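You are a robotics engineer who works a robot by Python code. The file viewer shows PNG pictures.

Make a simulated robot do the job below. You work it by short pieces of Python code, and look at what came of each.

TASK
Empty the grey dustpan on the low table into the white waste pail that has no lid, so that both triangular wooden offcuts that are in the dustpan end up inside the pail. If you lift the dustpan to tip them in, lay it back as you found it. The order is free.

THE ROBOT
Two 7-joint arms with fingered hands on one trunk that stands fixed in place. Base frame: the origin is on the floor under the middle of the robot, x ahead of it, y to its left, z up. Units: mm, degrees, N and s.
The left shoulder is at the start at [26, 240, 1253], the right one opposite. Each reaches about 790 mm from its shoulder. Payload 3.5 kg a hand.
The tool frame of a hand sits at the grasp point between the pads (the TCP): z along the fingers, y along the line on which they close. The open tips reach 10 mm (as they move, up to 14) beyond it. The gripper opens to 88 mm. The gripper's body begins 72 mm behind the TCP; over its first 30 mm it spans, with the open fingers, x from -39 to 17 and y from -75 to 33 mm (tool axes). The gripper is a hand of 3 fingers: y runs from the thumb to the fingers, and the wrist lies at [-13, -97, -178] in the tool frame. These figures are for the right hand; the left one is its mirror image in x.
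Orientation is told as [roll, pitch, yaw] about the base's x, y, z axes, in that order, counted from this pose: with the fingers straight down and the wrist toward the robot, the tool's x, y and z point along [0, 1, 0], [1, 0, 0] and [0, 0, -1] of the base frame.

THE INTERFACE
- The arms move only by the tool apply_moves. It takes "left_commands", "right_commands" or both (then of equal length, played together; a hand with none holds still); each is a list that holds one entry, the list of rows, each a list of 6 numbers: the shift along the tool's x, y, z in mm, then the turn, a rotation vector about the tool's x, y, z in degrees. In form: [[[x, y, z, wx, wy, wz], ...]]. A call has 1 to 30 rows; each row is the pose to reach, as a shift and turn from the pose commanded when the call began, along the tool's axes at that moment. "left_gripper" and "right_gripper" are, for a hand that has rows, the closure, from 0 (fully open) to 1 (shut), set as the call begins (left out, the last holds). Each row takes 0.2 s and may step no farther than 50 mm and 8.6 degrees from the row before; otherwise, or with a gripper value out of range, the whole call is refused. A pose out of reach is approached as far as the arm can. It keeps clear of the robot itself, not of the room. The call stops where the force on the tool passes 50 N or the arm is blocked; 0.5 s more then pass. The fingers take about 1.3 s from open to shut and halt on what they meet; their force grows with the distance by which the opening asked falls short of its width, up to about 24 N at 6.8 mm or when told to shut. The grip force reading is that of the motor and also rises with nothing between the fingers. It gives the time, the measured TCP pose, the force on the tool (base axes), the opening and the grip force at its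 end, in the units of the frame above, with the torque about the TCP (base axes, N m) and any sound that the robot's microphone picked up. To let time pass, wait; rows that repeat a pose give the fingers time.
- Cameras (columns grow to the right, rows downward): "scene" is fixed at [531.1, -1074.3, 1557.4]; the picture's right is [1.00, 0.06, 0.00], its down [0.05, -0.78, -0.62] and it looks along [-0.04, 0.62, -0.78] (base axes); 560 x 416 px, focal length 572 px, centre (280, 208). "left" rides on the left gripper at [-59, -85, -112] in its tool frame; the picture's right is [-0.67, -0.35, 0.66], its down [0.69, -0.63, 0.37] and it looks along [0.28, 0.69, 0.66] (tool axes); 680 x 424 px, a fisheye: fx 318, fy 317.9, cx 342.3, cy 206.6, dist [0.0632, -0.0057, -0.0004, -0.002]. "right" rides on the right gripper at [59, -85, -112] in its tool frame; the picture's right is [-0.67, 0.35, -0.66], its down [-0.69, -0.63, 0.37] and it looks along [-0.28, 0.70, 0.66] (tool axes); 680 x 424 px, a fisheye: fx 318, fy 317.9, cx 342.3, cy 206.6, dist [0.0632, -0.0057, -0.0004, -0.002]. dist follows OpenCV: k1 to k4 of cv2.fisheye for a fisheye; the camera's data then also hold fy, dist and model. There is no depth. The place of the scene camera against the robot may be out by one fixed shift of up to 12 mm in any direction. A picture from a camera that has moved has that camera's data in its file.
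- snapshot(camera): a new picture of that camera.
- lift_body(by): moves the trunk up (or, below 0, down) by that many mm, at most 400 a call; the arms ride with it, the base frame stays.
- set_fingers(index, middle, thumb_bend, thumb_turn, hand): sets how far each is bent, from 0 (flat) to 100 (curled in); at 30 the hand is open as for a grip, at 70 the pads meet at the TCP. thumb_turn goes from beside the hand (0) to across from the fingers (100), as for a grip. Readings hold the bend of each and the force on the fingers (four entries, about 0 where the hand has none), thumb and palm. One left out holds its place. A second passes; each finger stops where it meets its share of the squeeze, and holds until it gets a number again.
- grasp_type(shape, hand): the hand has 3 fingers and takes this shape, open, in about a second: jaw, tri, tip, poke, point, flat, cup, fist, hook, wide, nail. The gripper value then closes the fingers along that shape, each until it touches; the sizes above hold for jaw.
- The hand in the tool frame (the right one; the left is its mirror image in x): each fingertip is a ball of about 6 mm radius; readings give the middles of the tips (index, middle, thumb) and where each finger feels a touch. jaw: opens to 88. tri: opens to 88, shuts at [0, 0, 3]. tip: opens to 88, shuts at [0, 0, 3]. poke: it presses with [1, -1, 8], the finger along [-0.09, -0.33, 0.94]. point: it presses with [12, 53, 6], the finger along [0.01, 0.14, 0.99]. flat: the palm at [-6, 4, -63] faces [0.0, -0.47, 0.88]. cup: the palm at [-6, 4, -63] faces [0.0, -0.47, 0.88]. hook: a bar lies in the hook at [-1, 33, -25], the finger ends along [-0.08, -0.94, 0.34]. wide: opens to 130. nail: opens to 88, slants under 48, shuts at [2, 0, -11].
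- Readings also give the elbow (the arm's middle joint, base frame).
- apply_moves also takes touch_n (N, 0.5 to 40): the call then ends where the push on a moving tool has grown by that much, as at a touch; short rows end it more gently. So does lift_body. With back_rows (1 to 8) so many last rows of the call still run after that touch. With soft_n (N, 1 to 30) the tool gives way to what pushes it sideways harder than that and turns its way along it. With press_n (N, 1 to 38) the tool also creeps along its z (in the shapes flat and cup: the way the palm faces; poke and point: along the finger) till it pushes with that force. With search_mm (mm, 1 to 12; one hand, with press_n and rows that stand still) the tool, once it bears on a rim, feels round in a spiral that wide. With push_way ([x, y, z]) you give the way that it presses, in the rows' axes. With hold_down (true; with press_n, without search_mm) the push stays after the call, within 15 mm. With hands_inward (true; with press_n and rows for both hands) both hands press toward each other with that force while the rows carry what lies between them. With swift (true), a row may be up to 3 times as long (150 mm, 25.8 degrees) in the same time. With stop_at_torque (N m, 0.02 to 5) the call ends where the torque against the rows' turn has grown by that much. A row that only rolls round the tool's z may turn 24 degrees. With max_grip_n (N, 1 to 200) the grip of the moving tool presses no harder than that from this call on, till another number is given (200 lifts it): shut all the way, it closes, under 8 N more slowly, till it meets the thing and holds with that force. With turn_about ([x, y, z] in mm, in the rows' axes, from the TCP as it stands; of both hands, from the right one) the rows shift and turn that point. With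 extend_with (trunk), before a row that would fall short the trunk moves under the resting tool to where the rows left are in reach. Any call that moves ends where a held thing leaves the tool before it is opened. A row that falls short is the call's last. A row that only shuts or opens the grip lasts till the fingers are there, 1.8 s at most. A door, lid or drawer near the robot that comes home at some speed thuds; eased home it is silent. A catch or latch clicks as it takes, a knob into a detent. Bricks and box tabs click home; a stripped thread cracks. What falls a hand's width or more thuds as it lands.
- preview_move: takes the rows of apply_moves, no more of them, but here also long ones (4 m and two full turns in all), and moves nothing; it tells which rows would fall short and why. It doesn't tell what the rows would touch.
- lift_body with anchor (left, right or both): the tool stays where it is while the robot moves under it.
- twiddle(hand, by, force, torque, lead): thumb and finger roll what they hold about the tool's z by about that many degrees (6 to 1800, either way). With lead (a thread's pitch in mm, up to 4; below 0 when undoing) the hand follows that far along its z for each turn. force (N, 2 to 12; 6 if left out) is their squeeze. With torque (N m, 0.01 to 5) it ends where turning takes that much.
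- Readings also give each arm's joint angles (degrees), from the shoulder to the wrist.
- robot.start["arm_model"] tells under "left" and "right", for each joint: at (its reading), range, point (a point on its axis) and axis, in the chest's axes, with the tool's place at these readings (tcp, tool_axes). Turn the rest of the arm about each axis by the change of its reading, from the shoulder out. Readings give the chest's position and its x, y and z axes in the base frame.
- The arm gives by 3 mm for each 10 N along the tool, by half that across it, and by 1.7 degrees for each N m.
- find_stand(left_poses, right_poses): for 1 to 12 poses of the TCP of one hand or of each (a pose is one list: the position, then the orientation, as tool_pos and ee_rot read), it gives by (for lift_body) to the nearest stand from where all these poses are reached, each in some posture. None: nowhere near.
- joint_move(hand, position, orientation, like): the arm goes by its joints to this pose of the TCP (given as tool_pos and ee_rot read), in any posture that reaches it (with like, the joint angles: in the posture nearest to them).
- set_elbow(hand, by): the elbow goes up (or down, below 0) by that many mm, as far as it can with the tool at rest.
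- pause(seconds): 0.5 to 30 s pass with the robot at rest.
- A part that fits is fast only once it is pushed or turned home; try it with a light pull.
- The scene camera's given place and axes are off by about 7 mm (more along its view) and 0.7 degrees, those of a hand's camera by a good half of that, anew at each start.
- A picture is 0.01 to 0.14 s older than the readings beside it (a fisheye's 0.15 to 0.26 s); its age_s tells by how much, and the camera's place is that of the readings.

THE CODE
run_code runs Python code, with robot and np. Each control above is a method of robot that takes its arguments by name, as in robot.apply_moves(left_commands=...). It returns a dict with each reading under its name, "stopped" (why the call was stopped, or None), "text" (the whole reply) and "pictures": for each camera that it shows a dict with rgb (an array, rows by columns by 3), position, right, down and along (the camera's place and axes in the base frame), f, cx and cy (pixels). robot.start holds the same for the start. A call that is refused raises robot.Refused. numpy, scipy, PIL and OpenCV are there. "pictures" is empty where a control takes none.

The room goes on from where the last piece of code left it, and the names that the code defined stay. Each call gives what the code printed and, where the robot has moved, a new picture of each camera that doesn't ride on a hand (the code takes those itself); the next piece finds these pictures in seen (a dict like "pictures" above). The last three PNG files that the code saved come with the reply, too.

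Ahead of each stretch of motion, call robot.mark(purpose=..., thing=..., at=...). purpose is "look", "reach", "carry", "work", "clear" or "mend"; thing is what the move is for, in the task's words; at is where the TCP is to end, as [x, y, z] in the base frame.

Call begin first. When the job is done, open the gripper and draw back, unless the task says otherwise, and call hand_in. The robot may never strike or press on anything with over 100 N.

Request:
begin()

```text
The code runs in /workdir/runs/start0.
time_s: 0.0
left_tool_pos: [279.6, -11.1, 775.1]
left_ee_rot: [0.0, 0.1, 0.1]
left_wrist_force: [0.4, 0.7, 0.0]
left_torque: [0.01, -0.01, 0.0]
left_grip_width: 87.6
left_grip_force: 0.1
left_shape: jaw
left_bend: [30.0, 30.0, 30.0, 97.0]
left_finger forces: [0.0, 0.0, 0.0, 0.0, 0.0, 0.0]
left_fingertips: [[-4.9, 49.9, 2.2], [9.0, 49.9, 2.9], [-0.1, -49.9, 0.7]]
left_joint angles: [8.2, 10.2, -64.0, 102.6, 4.8, -97.5, 98.1]
left_elbow: [68.9, 265.7, 954.7]
right_tool_pos: [221.9, -259.8, 852.9]
right_ee_rot: [0.1, 0.2, 0.0]
right_wrist_force: [0.4, 0.0, 0.0]
right_torque: [-0.02, 0.0, 0.02]
right_grip_width: 87.5
right_grip_force: 0.1
right_shape: jaw
right_bend: [30.0, 30.0, 30.0, 97.0]
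right_finger forces: [0.0, 0.0, 0.1, 0.0, 0.0, 0.1]
right_fingertips: [[5.7, 48.9, 1.8], [-9.1, 50.5, 3.3], [0.5, -49.4, 1.3]]
right_joint angles: [-21.2, 58.6, -34.4, 141.3, 14.4, -73.7, 83.2]
right_elbow: [-54.5, -483.3, 1092.6]
trunk travel left (down, up): [-328.0, 126.0]
chest position: [-16.6, -2.0, 1253.3]
chest axes: [[0.999, 0.0001, -0.044], [0.0, 1.0, 0.0011], [0.044, -0.0011, 0.999]]
at 0 s; pictures: scene
```

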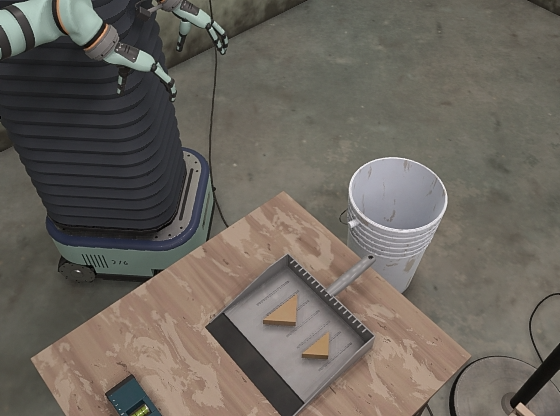

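```python
from PIL import Image
import cv2
print(robot.start.keys())
S={}
for c in ['scene','left','right']:
    r=robot.snapshot(camera=c)
    print(r.keys())
    p=r['pictures'][c]
    S[c]=p
    print({k:v for k,v in p.items() if k!='rgb'})
    im=Image.fromarray(p['rgb'])
    s=3 if c=='scene' else 2
    im.resize((im.width*s,im.height*s),Image.LANCZOS).save(f'{c}0.png')
print(robot.start['arm_model'])
```

```text
dict_keys(['stopped', 'text', 'time_s', 'left_tool_pos', 'left_ee_rot', 'left_wrist_force', 'left_torque', 'left_grip_width', 'left_grip_force', 'left_shape', 'left_bend', 'left_finger forces', 'left_fingertips', 'left_joint angles', 'left_elbow', 'right_tool_pos', 'right_ee_rot', 'right_wrist_force', 'right_torque', 'right_grip_width', 'right_grip_force', 'right_shape', 'right_bend', 'right_finger forces', 'right_fingertips', 'right_joint angles', 'right_elbow', 'trunk travel left (down, up)', 'chest position', 'chest axes', 'pictures', 'arm_model'])
dict_keys(['stopped', 'text', 'taken', 'pictures'])
{'position': array([  531.1, -1074.3,  1557.4]), 'right': array([0.998 , 0.0636, 0.    ]), 'down': array([ 0.0497, -0.7798, -0.624 ]), 'along': array([-0.0397,  0.6228, -0.7814]), 'f': 571.5, 'cx': 280.0, 'cy': 208.0, 'age_s': 0.106}
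dict_keys(['stopped', 'text', 'taken', 'pictures'])
{'position': array([194.3, -68.8, 886.9]), 'right': array([-0.3483, -0.6696, -0.656 ]), 'down': array([-0.6295,  0.6856, -0.3657]), 'along': array([ 0.6946,  0.2855, -0.6603]), 'f': 318.0, 'cx': 342.3, 'cy': 206.6, 'fy': 317.9, 'dist': array([ 0.0632, -0.0057, -0.0004, -0.002 ]), 'model': 'fisheye', 'age_s': 0.208}
dict_keys(['stopped', 'text', 'taken', 'pictures'])
{'position': array([ 137.6, -200.4,  965. ]), 'right': array([ 0.3493, -0.6704,  0.6547]), 'down': array([-0.6298, -0.6853, -0.3658]), 'along': array([ 0.6939, -0.2846, -0.6615]), 'f': 318.0, 'cx': 342.3, 'cy': 206.6, 'fy': 317.9, 'dist': array([ 0.0632, -0.0057, -0.0004, -0.002 ]), 'model': 'fisheye', 'age_s': 0.189}
{'left': {'at': [8.23, 10.2, -64.01, 102.56, 4.81, -97.51, 98.09], 'range': [[-66.0, 170.0], [-23.0, 147.0], [-147.0, 147.0], [2.0, 144.0], [-164.0, 164.0], [-164.0, 164.0], [-172.0, 172.0]], 'point': [[39.7, 174.4, 1.0], [42.6, 241.8, 1.1], [55.4, 257.4, -87.0], [97.5, 267.8, -295.3], [138.6, 182.9, -312.8], [211.9, 4.2, -290.5], [246.9, 4.2, -332.9]], 'axis': [[0.0, -0.9557, -0.2944], [0.9897, -0.0422, 0.1371], [-0.1423, -0.173, 0.9746], [-0.8973, -0.3932, -0.2008], [-0.377, 0.919, -0.115], [-0.9795, 0.1224, -0.1602], [-0.6366, 0.0009, 0.7712]], 'slides': [False, False, False, False, False, False, False], 'tcp': [316.6, -8.6, -463.8], 'tool_axes': [[0.0007, 1.0, -0.0007], [0.999, -0.0006, 0.0444], [0.0444, -0.0007, -0.999]]}, 'right': {'at': [-21.23, 58.63, -34.41, 141.29, 14.39, -73.67, 83.15], 'range': [[-66.0, 170.0], [-23.0, 147.0], [-147.0, 147.0], [2.0, 144.0], [-164.0, 164.0], [-164.0, 164.0], [-172.0, 172.0]], 'point': [[39.7, -171.6, 1.4], [32.5, -238.6, 2.7], [8.0, -314.4, -39.8], [-30.9, -485.2, -160.6], [34.1, -423.5, -194.8], [152.3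, -270.3, -213.7], [187.3, -270.4, -256.2]], 'axis': [[-0.0001, -0.955, 0.2966], [-0.9322, 0.1074, 0.3456], [-0.2714, -0.8393, -0.4712], [0.7243, -0.5004, 0.4743], [0.6081, 0.7878, -0.0974], [0.9816, -0.103, 0.1608], [0.6358, -0.001, -0.7718]], 'slides': [False, False, False, False, False, False, False], 'tcp': [256.8, -257.9, -387.2], 'tool_axes': [[-0.0001, 1.0, -0.0014], [0.9991, 0.0001, 0.0433], [0.0433, -0.0014, -0.9991]]}}
at 0 s; pictures: scene0.png, left0.png, right0.png
```

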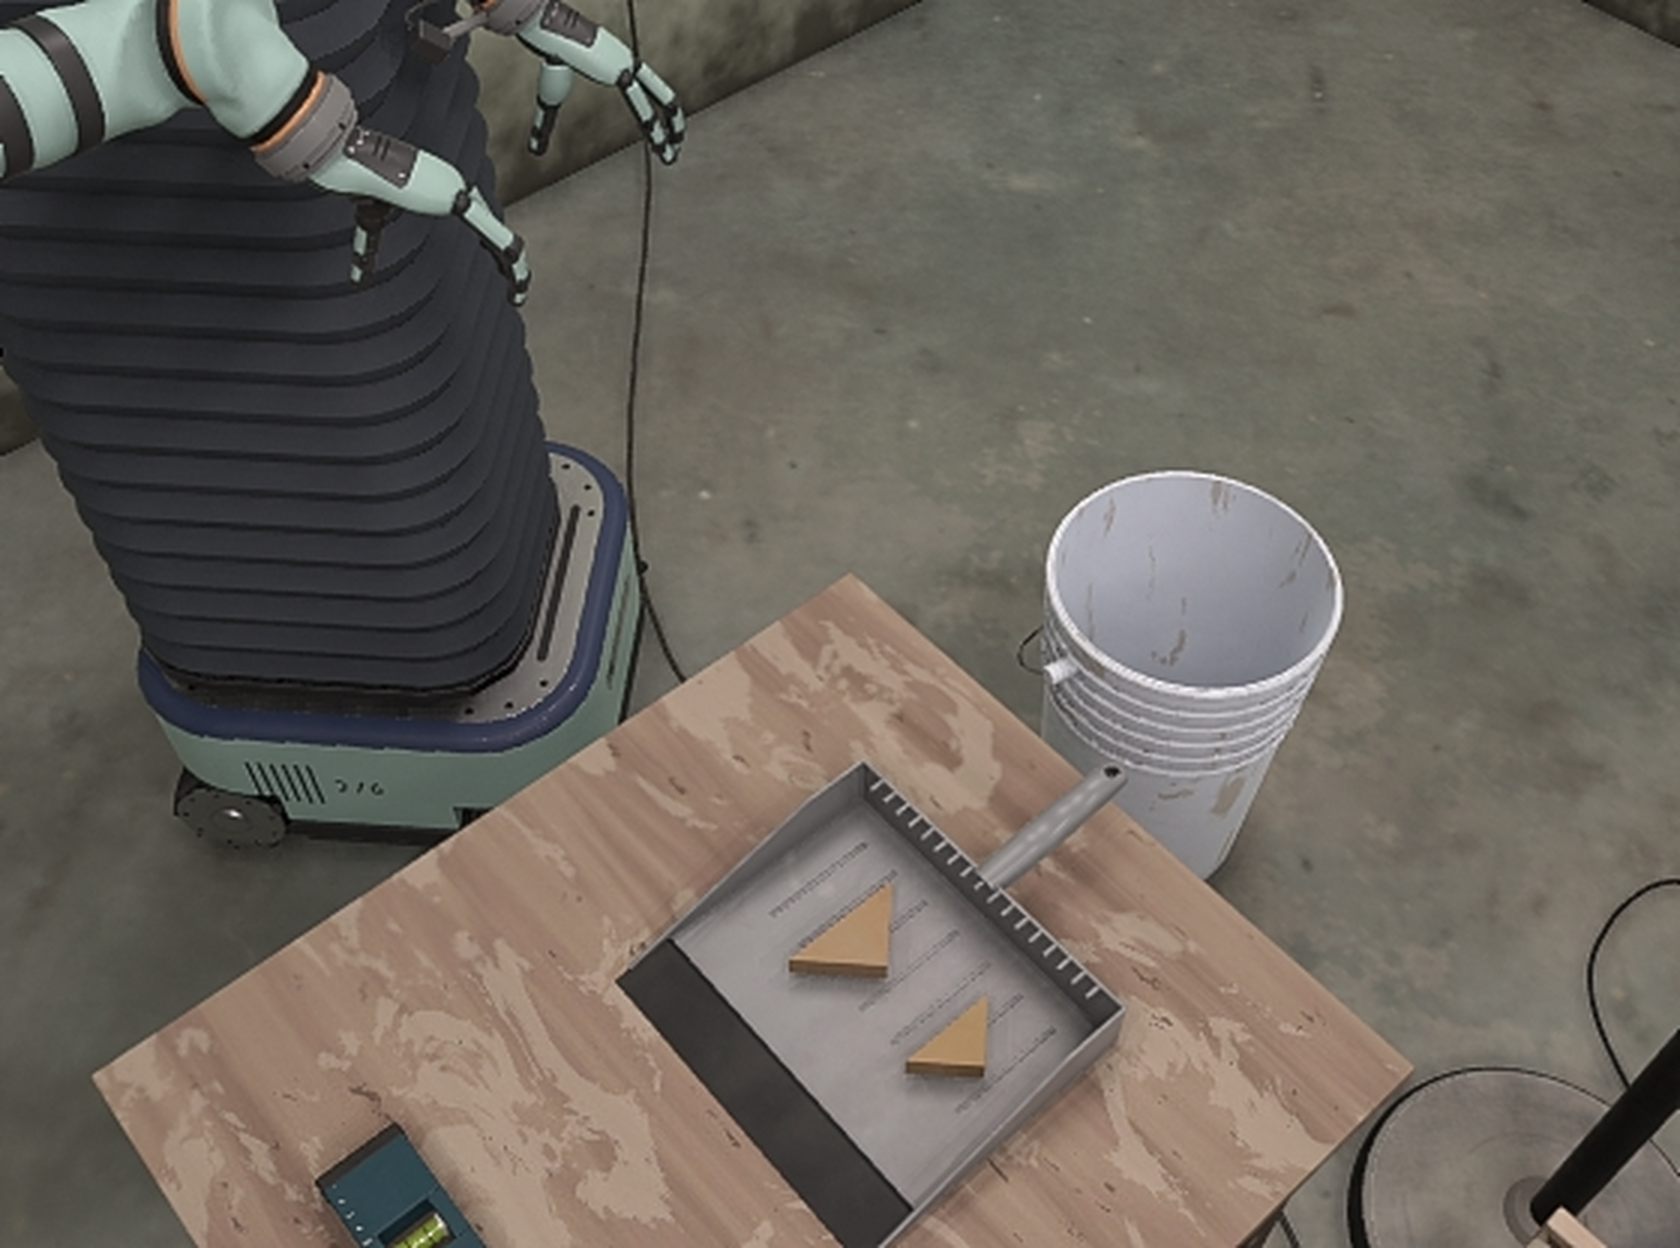

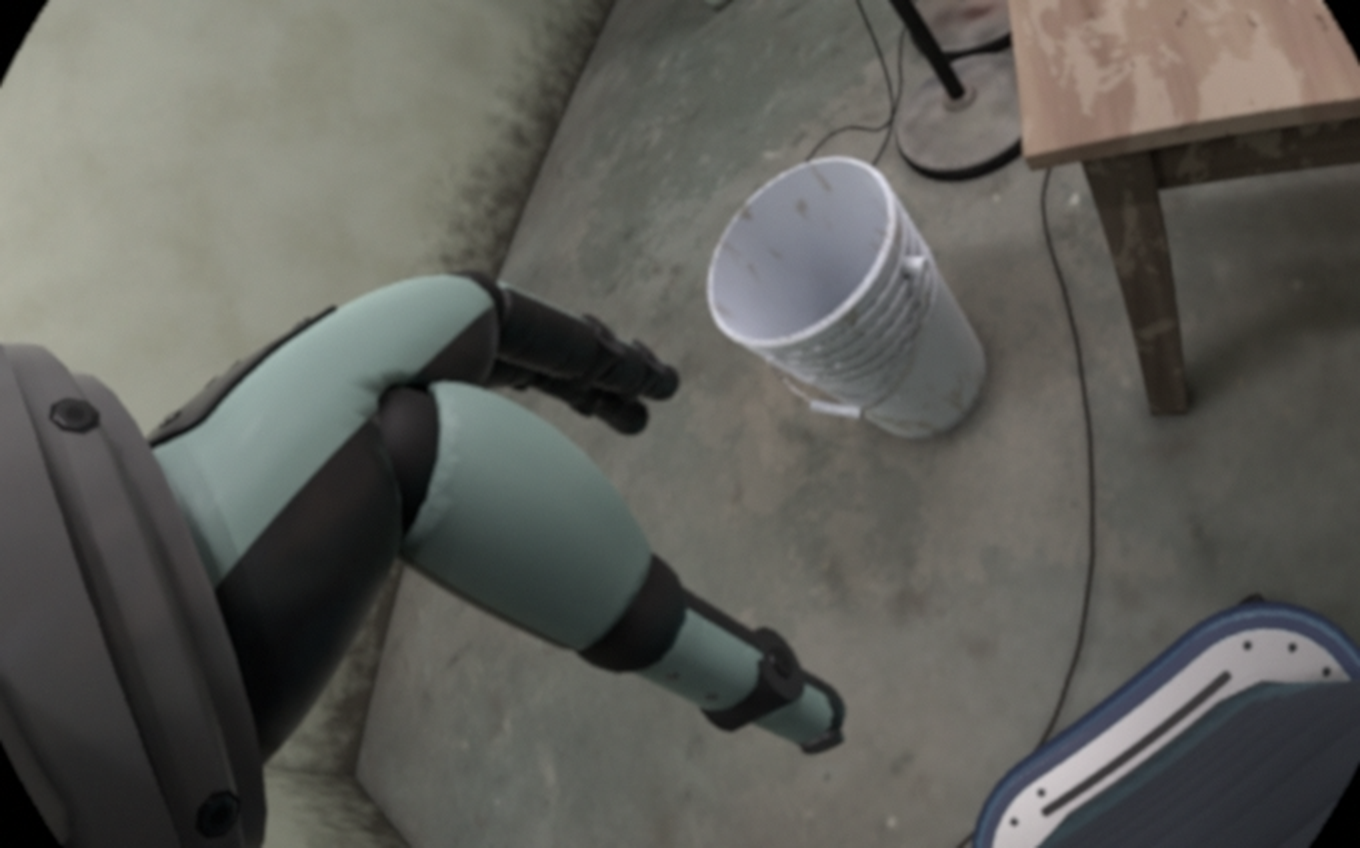

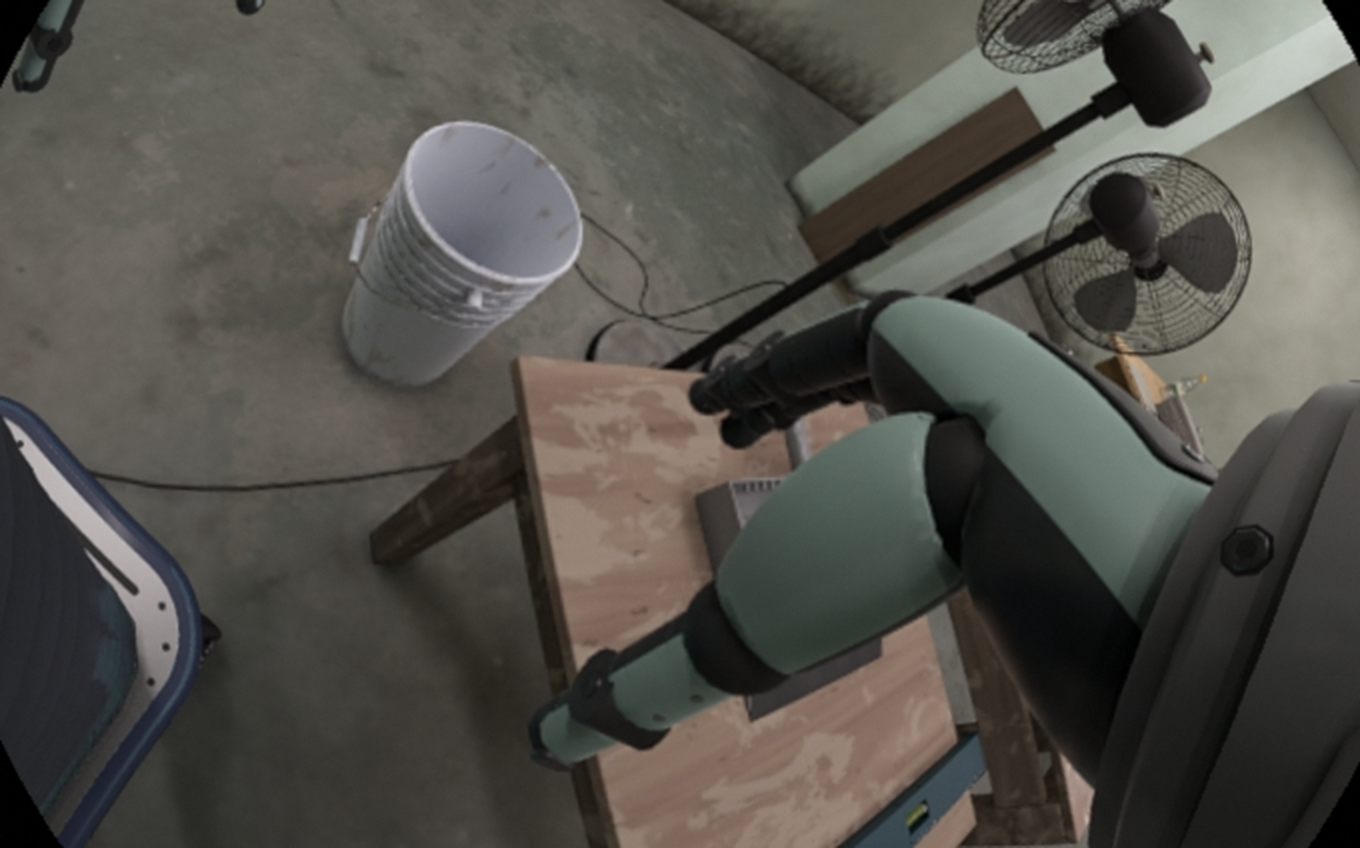

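```python
def ray(p,u,v):
    if p.get('model')=='fisheye':
        K=np.array([[p['f'],0,p['cx']],[0,p['fy'],p['cy']],[0,0,1.]])
        xd=(u-p['cx'])/p['f']; yd=(v-p['cy'])/p['fy']
        td=np.hypot(xd,yd); k=p['dist']; t=td
        for i in range(20):
            f=t*(1+k[0]*t**2+k[1]*t**4+k[2]*t**6+k[3]*t**8)-td
            df=1+3*k[0]*t**2+5*k[1]*t**4+7*k[2]*t**6+9*k[3]*t**8
            t-=f/df
        d=np.array([np.sin(t)*xd/max(td,1e-9),np.sin(t)*yd/max(td,1e-9),np.cos(t)])
    else:
        d=np.array([(u-p['cx'])/p['f'],(v-p['cy'])/p['f'],1.])
    d=d[0]*p['right']+d[1]*p['down']+d[2]*p['along']
    return np.array(p['position'],float),d/np.linalg.norm(d)
def proj(p,X):
    X=np.atleast_2d(X)-p['position']
    x,y,z=X@p['right'],X@p['down'],X@p['along']
    if p.get('model')=='fisheye':
        r=np.hypot(x,y); t=np.arctan2(r,z); k=p['dist']
        td=t*(1+k[0]*t**2+k[1]*t**4+k[2]*t**6+k[3]*t**8)
        return np.c_[p['cx']+p['f']*td*x/r,p['cy']+p['fy']*td*y/r]
    return np.c_[p['cx']+p['f']*x/z,p['cy']+p['f']*y/z]
def tri(obs):
    A=np.zeros((3,3));b=np.zeros(3);R=[]
    for p,u,v in obs:
        o,d=ray(p,u,v);M=np.eye(3)-np.outer(d,d);A+=M;b+=M@o;R.append((o,M))
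    X=np.linalg.solve(A,b)
    return X.round(1),[round(float(np.linalg.norm(M@(X-o))),1) for o,M in R]
def onz(p,u,v,z):
    o,d=ray(p,u,v);return o+d*(z-o[2])/d[2]
sc=lambda u,v:(S['scene'],(u+.5)/3-.5,(v+.5)/3-.5)
lf=lambda u,v:(S['left'],(u+.5)/2-.5,(v+.5)/2-.5)
rt=lambda u,v:(S['right'],(u+.5)/2-.5,(v+.5)/2-.5)
print('table corner',tri([sc(850,573),lf(1027,158),rt(517,357)]))
print('pan back corner top',tri([sc(863,763),rt(729,482)]))
print('pan lip corner',tri([sc(617,982),rt(751,719)]))
print('pail lug',tri([sc(1052,675),lf(918,266),rt(474,300)]))
def crop(p,x0,y0,x1,y1,s,name):
    im=Image.fromarray(p['rgb']).crop((x0,y0,x1,y1)).resize(((x1-x0)*s,(y1-y0)*s),Image.BICUBIC)
    im.save(name)
crop(S['scene'],195,235,395,416,7,'a.png')
crop(S['right'],330,170,480,370,6,'b.png')
crop(S['scene'],330,145,460,300,7,'c.png')
```

```text
table corner (array([ 479.3, -225.8,  554.2]), [4.9, 6.2, 6.5])
pan back corner top (array([ 503.9, -427.4,  596.9]), [1.1, 1.1])
pan lip corner (array([ 354.6, -576.7,  553.7]), [0.6, 0.6])
pail lug (array([ 658.1, -153.3,  349.5]), [2.3, 7.3, 9.0])
at 0 s; pictures: a.png, b.png, c.png
```

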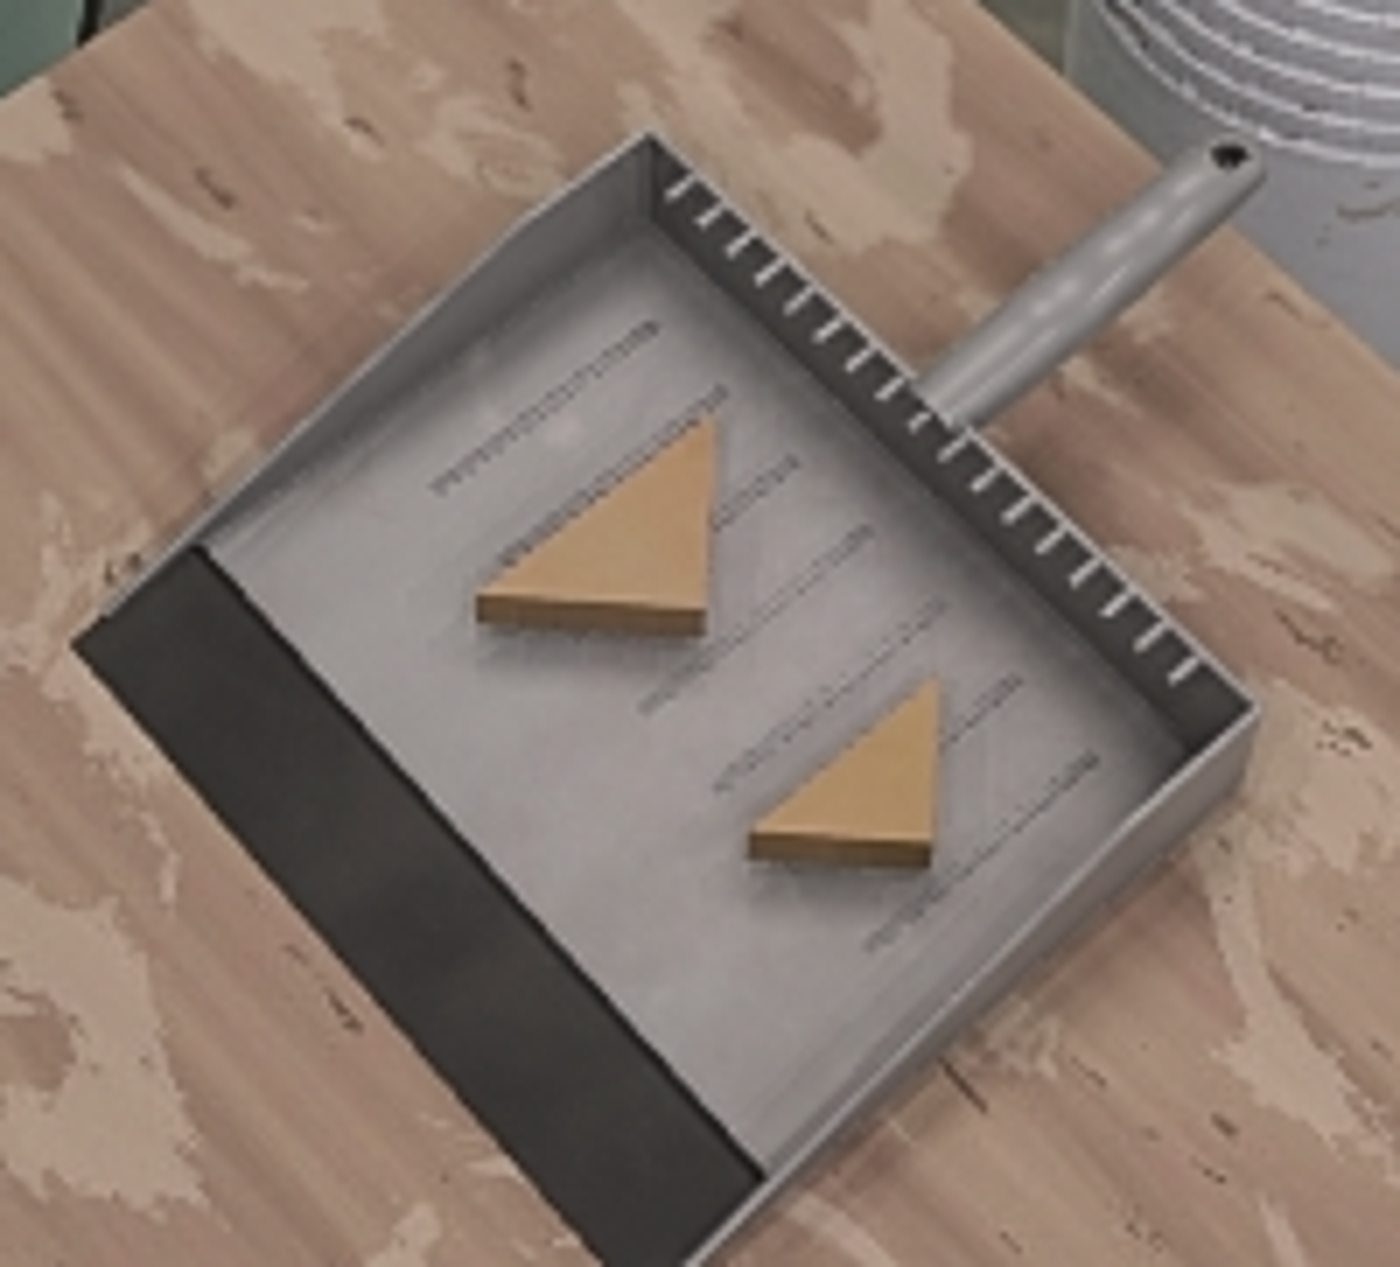

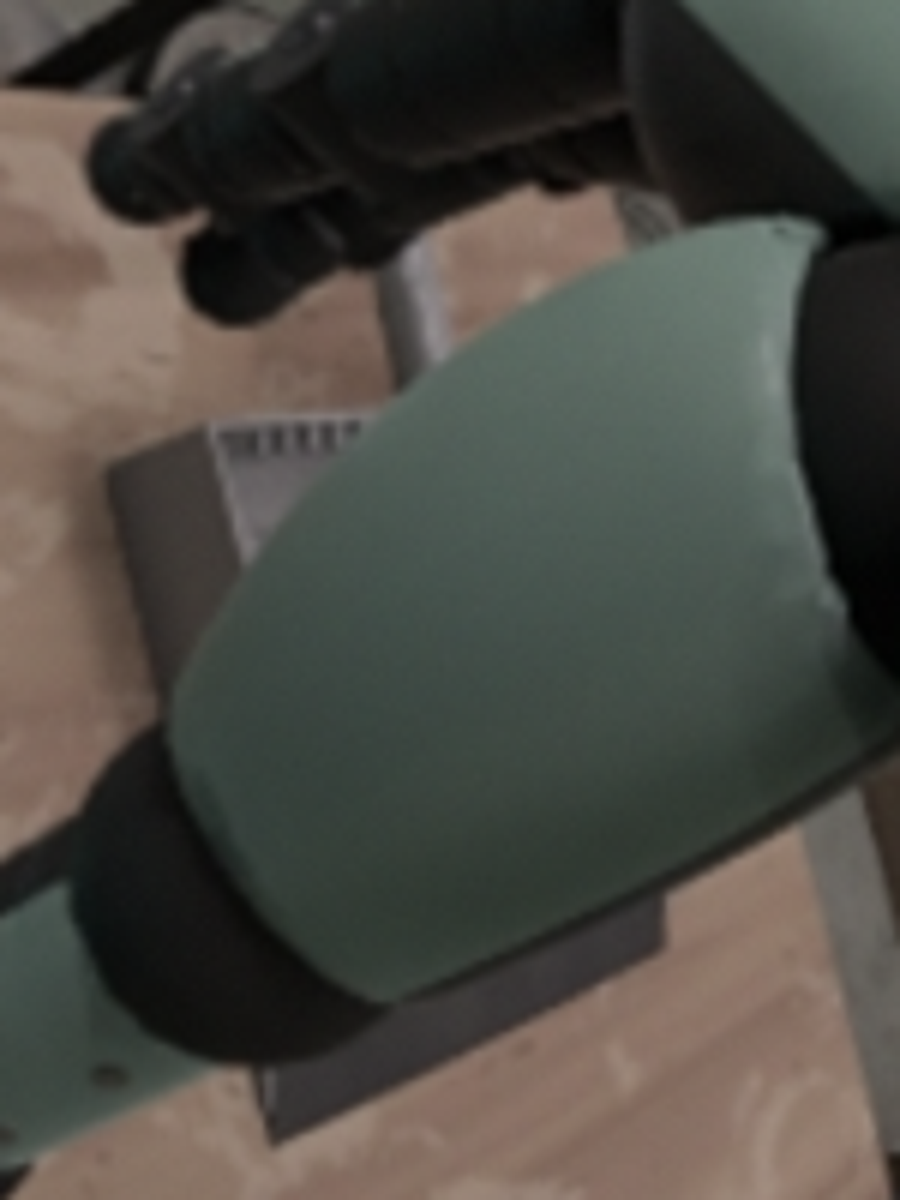

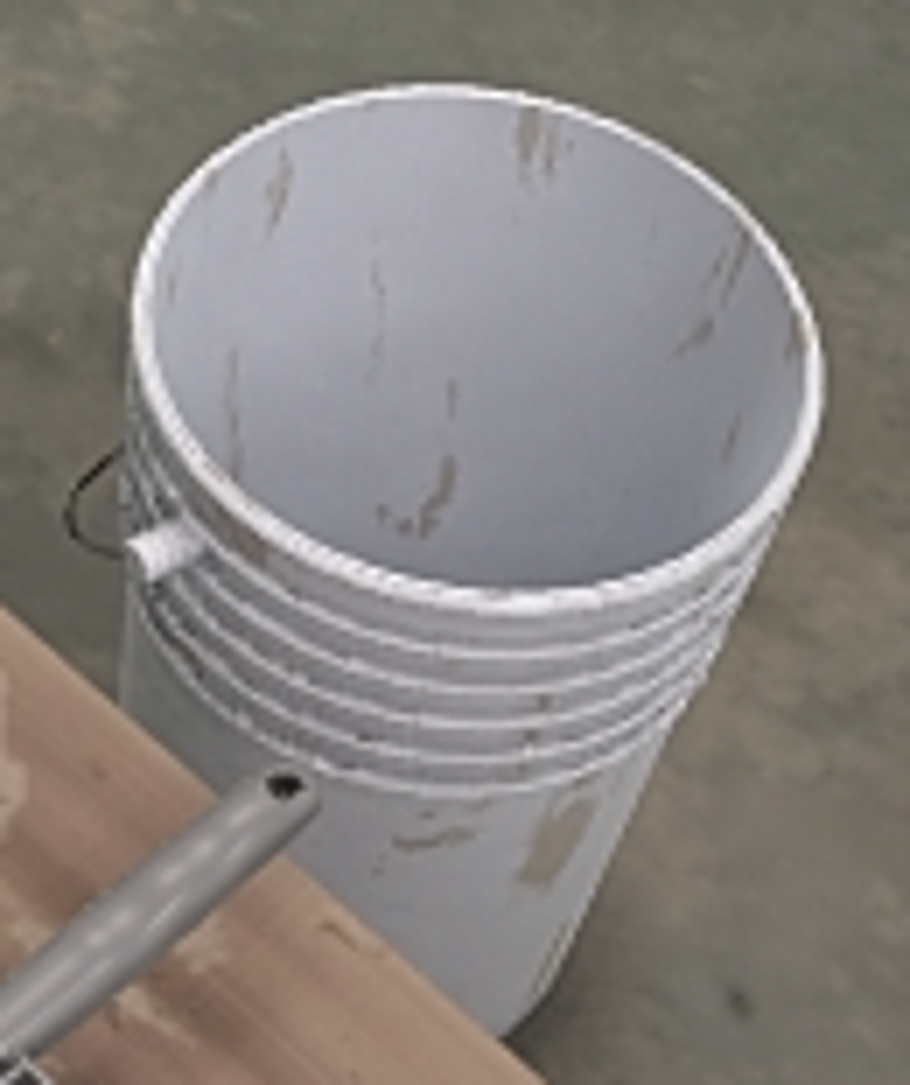

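```python
ca=lambda u,v:(S['scene'],195+(u+.5)/7-.5,235+(v+.5)/7-.5)
cc=lambda u,v:(S['scene'],330+(u+.5)/7-.5,145+(v+.5)/7-.5)
np.set_printoptions(suppress=True,precision=1)
for n,pts in dict(A=[(477,596),(707,606),(718,408)],B=[(749,832),(932,840),(940,675)]).items():
    P=np.array([onz(*ca(*q),570) for q in pts]);print(n,P,[np.linalg.norm(P[i]-P[(i+1)%3]).round(1) for i in range(3)])
for q in [(477,624),(705,636),(749,859),(930,868)]:print(onz(*ca(*q),556))
print('pan',[onz(*ca(*q),z) for q,z in [((650,133),597),((1258,708),597),((72,645),553),((1245,790),553),((1230,155),620),((940,405),590)]])
print('table',[onz(*sc(*q),553) for q in [(850,573),(1414,1071),(92,1077)]])
from scipy.optimize import least_squares
rim=[cc(*q) for q in [(430,91),(142,310),(816,370),(530,601),(280,520),(700,555),(700,185),(250,155)]]+[lf(*q) for q in [(712,280),(835,159),(893,215),(765,345),(850,300),(760,195)]]+[rt(*q) for q in [(465,124),(409,180),(581,230),(520,281),(445,245),(545,160)]]
def res(x,obs):
    return [np.linalg.norm(onz(*o,x[2])[:2]-x[:2])-x[3] for o in obs]
r=least_squares(res,[750,-80,400,120],args=(rim,));print(r.x,np.array(r.fun))
r=least_squares(res,[750,-80,400,120],args=(rim[8:],));print(r.x,np.array(r.fun))
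# scene cam check with fingertips
from scipy.spatial.transform import Rotation as Rot
R0=np.array([[0,1,0],[1,0,0],[0,0,-1.]]).T
def Rof(rpy): return Rot.from_euler('xyz',rpy,degrees=True).as_matrix()@R0
def rpyof(R): return Rot.from_matrix(R@R0.T).as_euler('xyz',degrees=True)
st=robot.start
for h in ['left','right']:
    T=np.array(st[h+'_tool_pos'])+np.array(st[h+'_fingertips'])@Rof(st[h+'_ee_rot']).T
    print(h,T,proj(S['scene'],T))
im=cv2.resize(S['scene']['rgb'][0:120,100:250],None,fx=9,fy=9,interpolation=cv2.INTER_CUBIC)
for h in ['left','right']:
    T=np.array(st[h+'_tool_pos'])+np.array(st[h+'_fingertips'])@Rof(st[h+'_ee_rot']).T
    for u,v in proj(S['scene'],T): cv2.circle(im,(int((u-100+.5)*9),int((v+.5)*9)),4,(255,0,0),-1)
Image.fromarray(im).save('a.png')
```

```text
A [[ 465.3 -562.3  570. ]
 [ 528.2 -561.3  570. ]
 [ 528.4 -499.4  570. ]] [np.float64(62.9), np.float64(61.9), np.float64(89.1)]
B [[ 542.2 -626.1  570. ]
 [ 590.2 -625.3  570. ]
 [ 591.8 -577.8  570. ]] [np.float64(48.0), np.float64(47.5), np.float64(69.2)]
[ 465.1 -563.5  556. ]
[ 528.  -563.2  556. ]
[ 542.7 -627.4  556. ]
[ 590.6 -626.8  556. ]
pan [array([ 504.8, -425.6,  597. ]), array([ 673. , -595.6,  597. ]), array([ 354. , -575.5,  553. ]), array([ 675.1, -597.9,  553. ]), array([ 668.4, -438.2,  620. ]), array([ 589.7, -506.2,  590. ])]
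table [array([ 483.7, -222.3,  553. ]), array([ 857.6, -604.7,  553. ]), array([  39.9, -660.8,  553. ])]
[778.8 -74.8 392.9 126.5] [ 2.8 -2.1  3.4 -2.1 -7.6 -1.2  1.  -6.  -5.6 10.8  6.1 -2.9 -3.4  1.9
  3.7  7.9 -7.4  0.5  5.  -4.7]
[714.1 -81.5 447.4 114.1] [-0.5  1.7 -1.9  1.5 -4.9 -1.   0.3  1.4  0.1  2.4  1.6 -0.8]
left [[329.5 -15.9 772.8]
 [329.5  -2.  772.1]
 [229.7 -11.3 774.5]] [[220.2  53.6]
 [221.   50.1]
 [176.4  50. ]]
right [[ 270.8 -254.1  850.9]
 [ 272.4 -268.9  849.4]
 [ 172.5 -259.3  851.8]] [[169.4  95.3]
 [168.9 101.2]
 [117.   94.5]]
at 0 s; pictures: a.png
```

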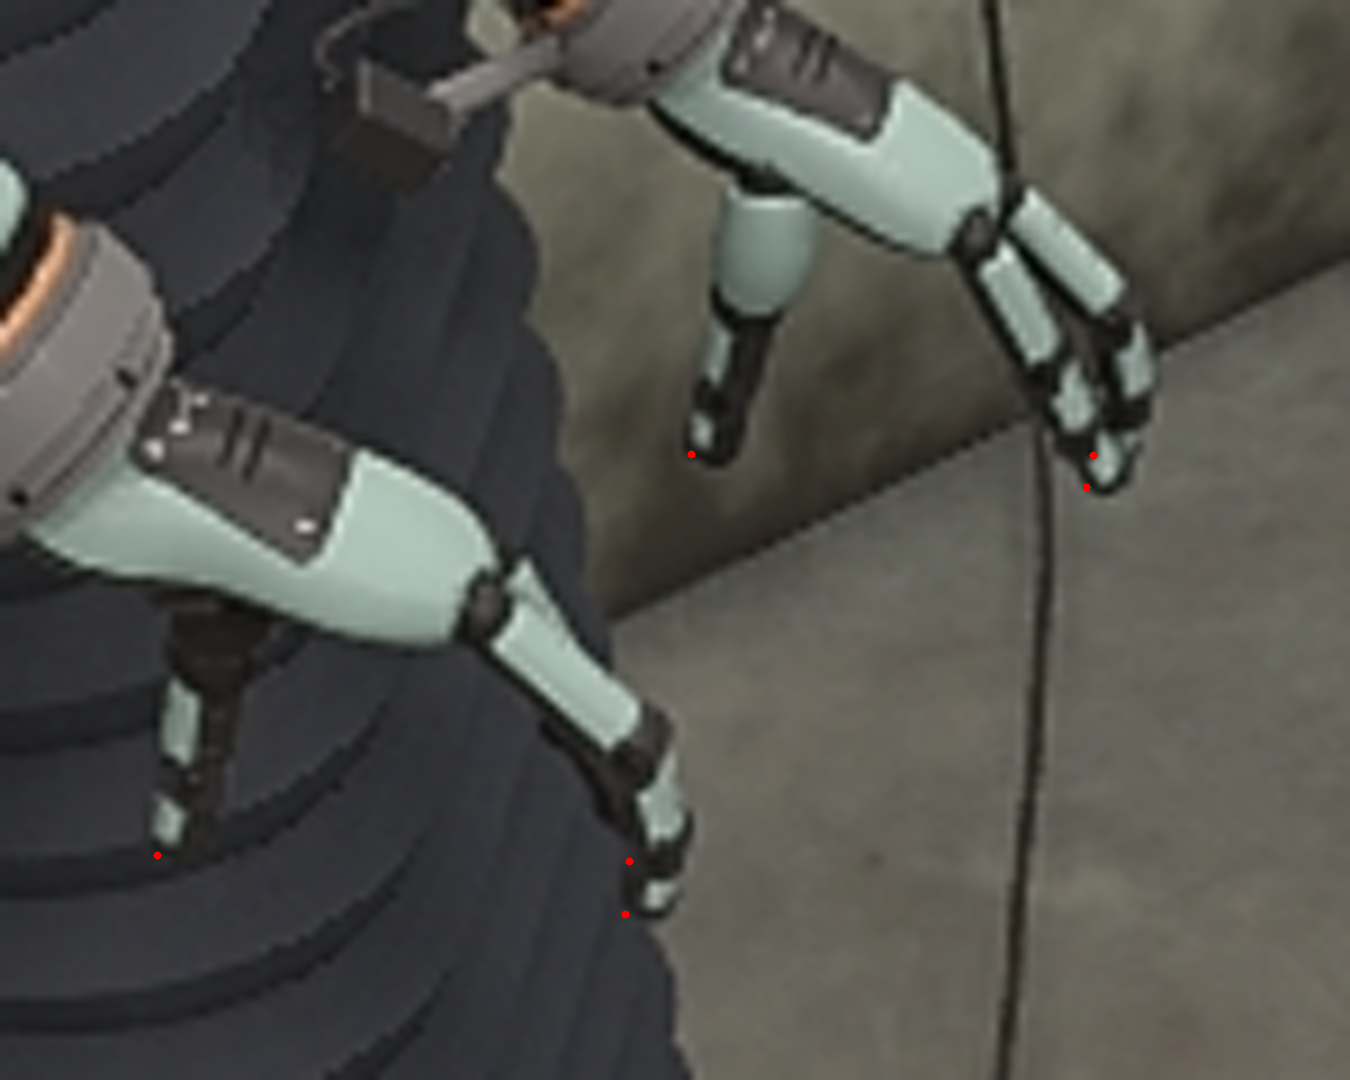

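```python
def fs(poses):
    r=robot.find_stand(right_poses=poses); return r['text'] if isinstance(r,dict) else r
A=[511,-545,563,0,0,-45];B=[578,-613,563,0,0,-45]
print('A',fs([A]));print('B',fs([B]))
for pz in [400,450,500,550]:
  for pit in [0,-20,-40]:
    print(pz,pit,fs([[765,-82,pz,0,pit,10]]))
print(Rof([0,-20,0]))
```

```text
A by: -300.0
B by: -300.0
400 0 by: None
400 -20 by: None
400 -40 by: None
450 0 by: None
450 -20 by: None
450 -40 by: None
500 0 by: None
500 -20 by: None
500 -40 by: None
550 0 by: None
550 -20 by: -300.0
550 -40 by: -300.0
[[ 0.   0.9  0.3]
 [ 1.   0.   0. ]
 [ 0.   0.3 -0.9]]
at 0 s; pictures: scene
```

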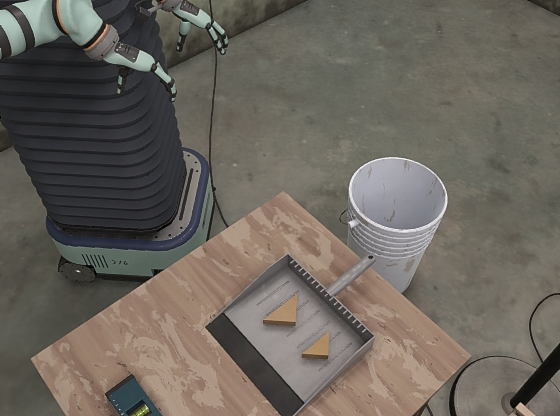

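```python
crop(S['left'],340,60,620,240,5,'a.png')
crop(S['right'],155,45,375,295,5,'b.png')
crop(S['scene'],195,140,485,380,5,'c.png')
```

```text
at 0 s; pictures: a.png, b.png, c.png
```

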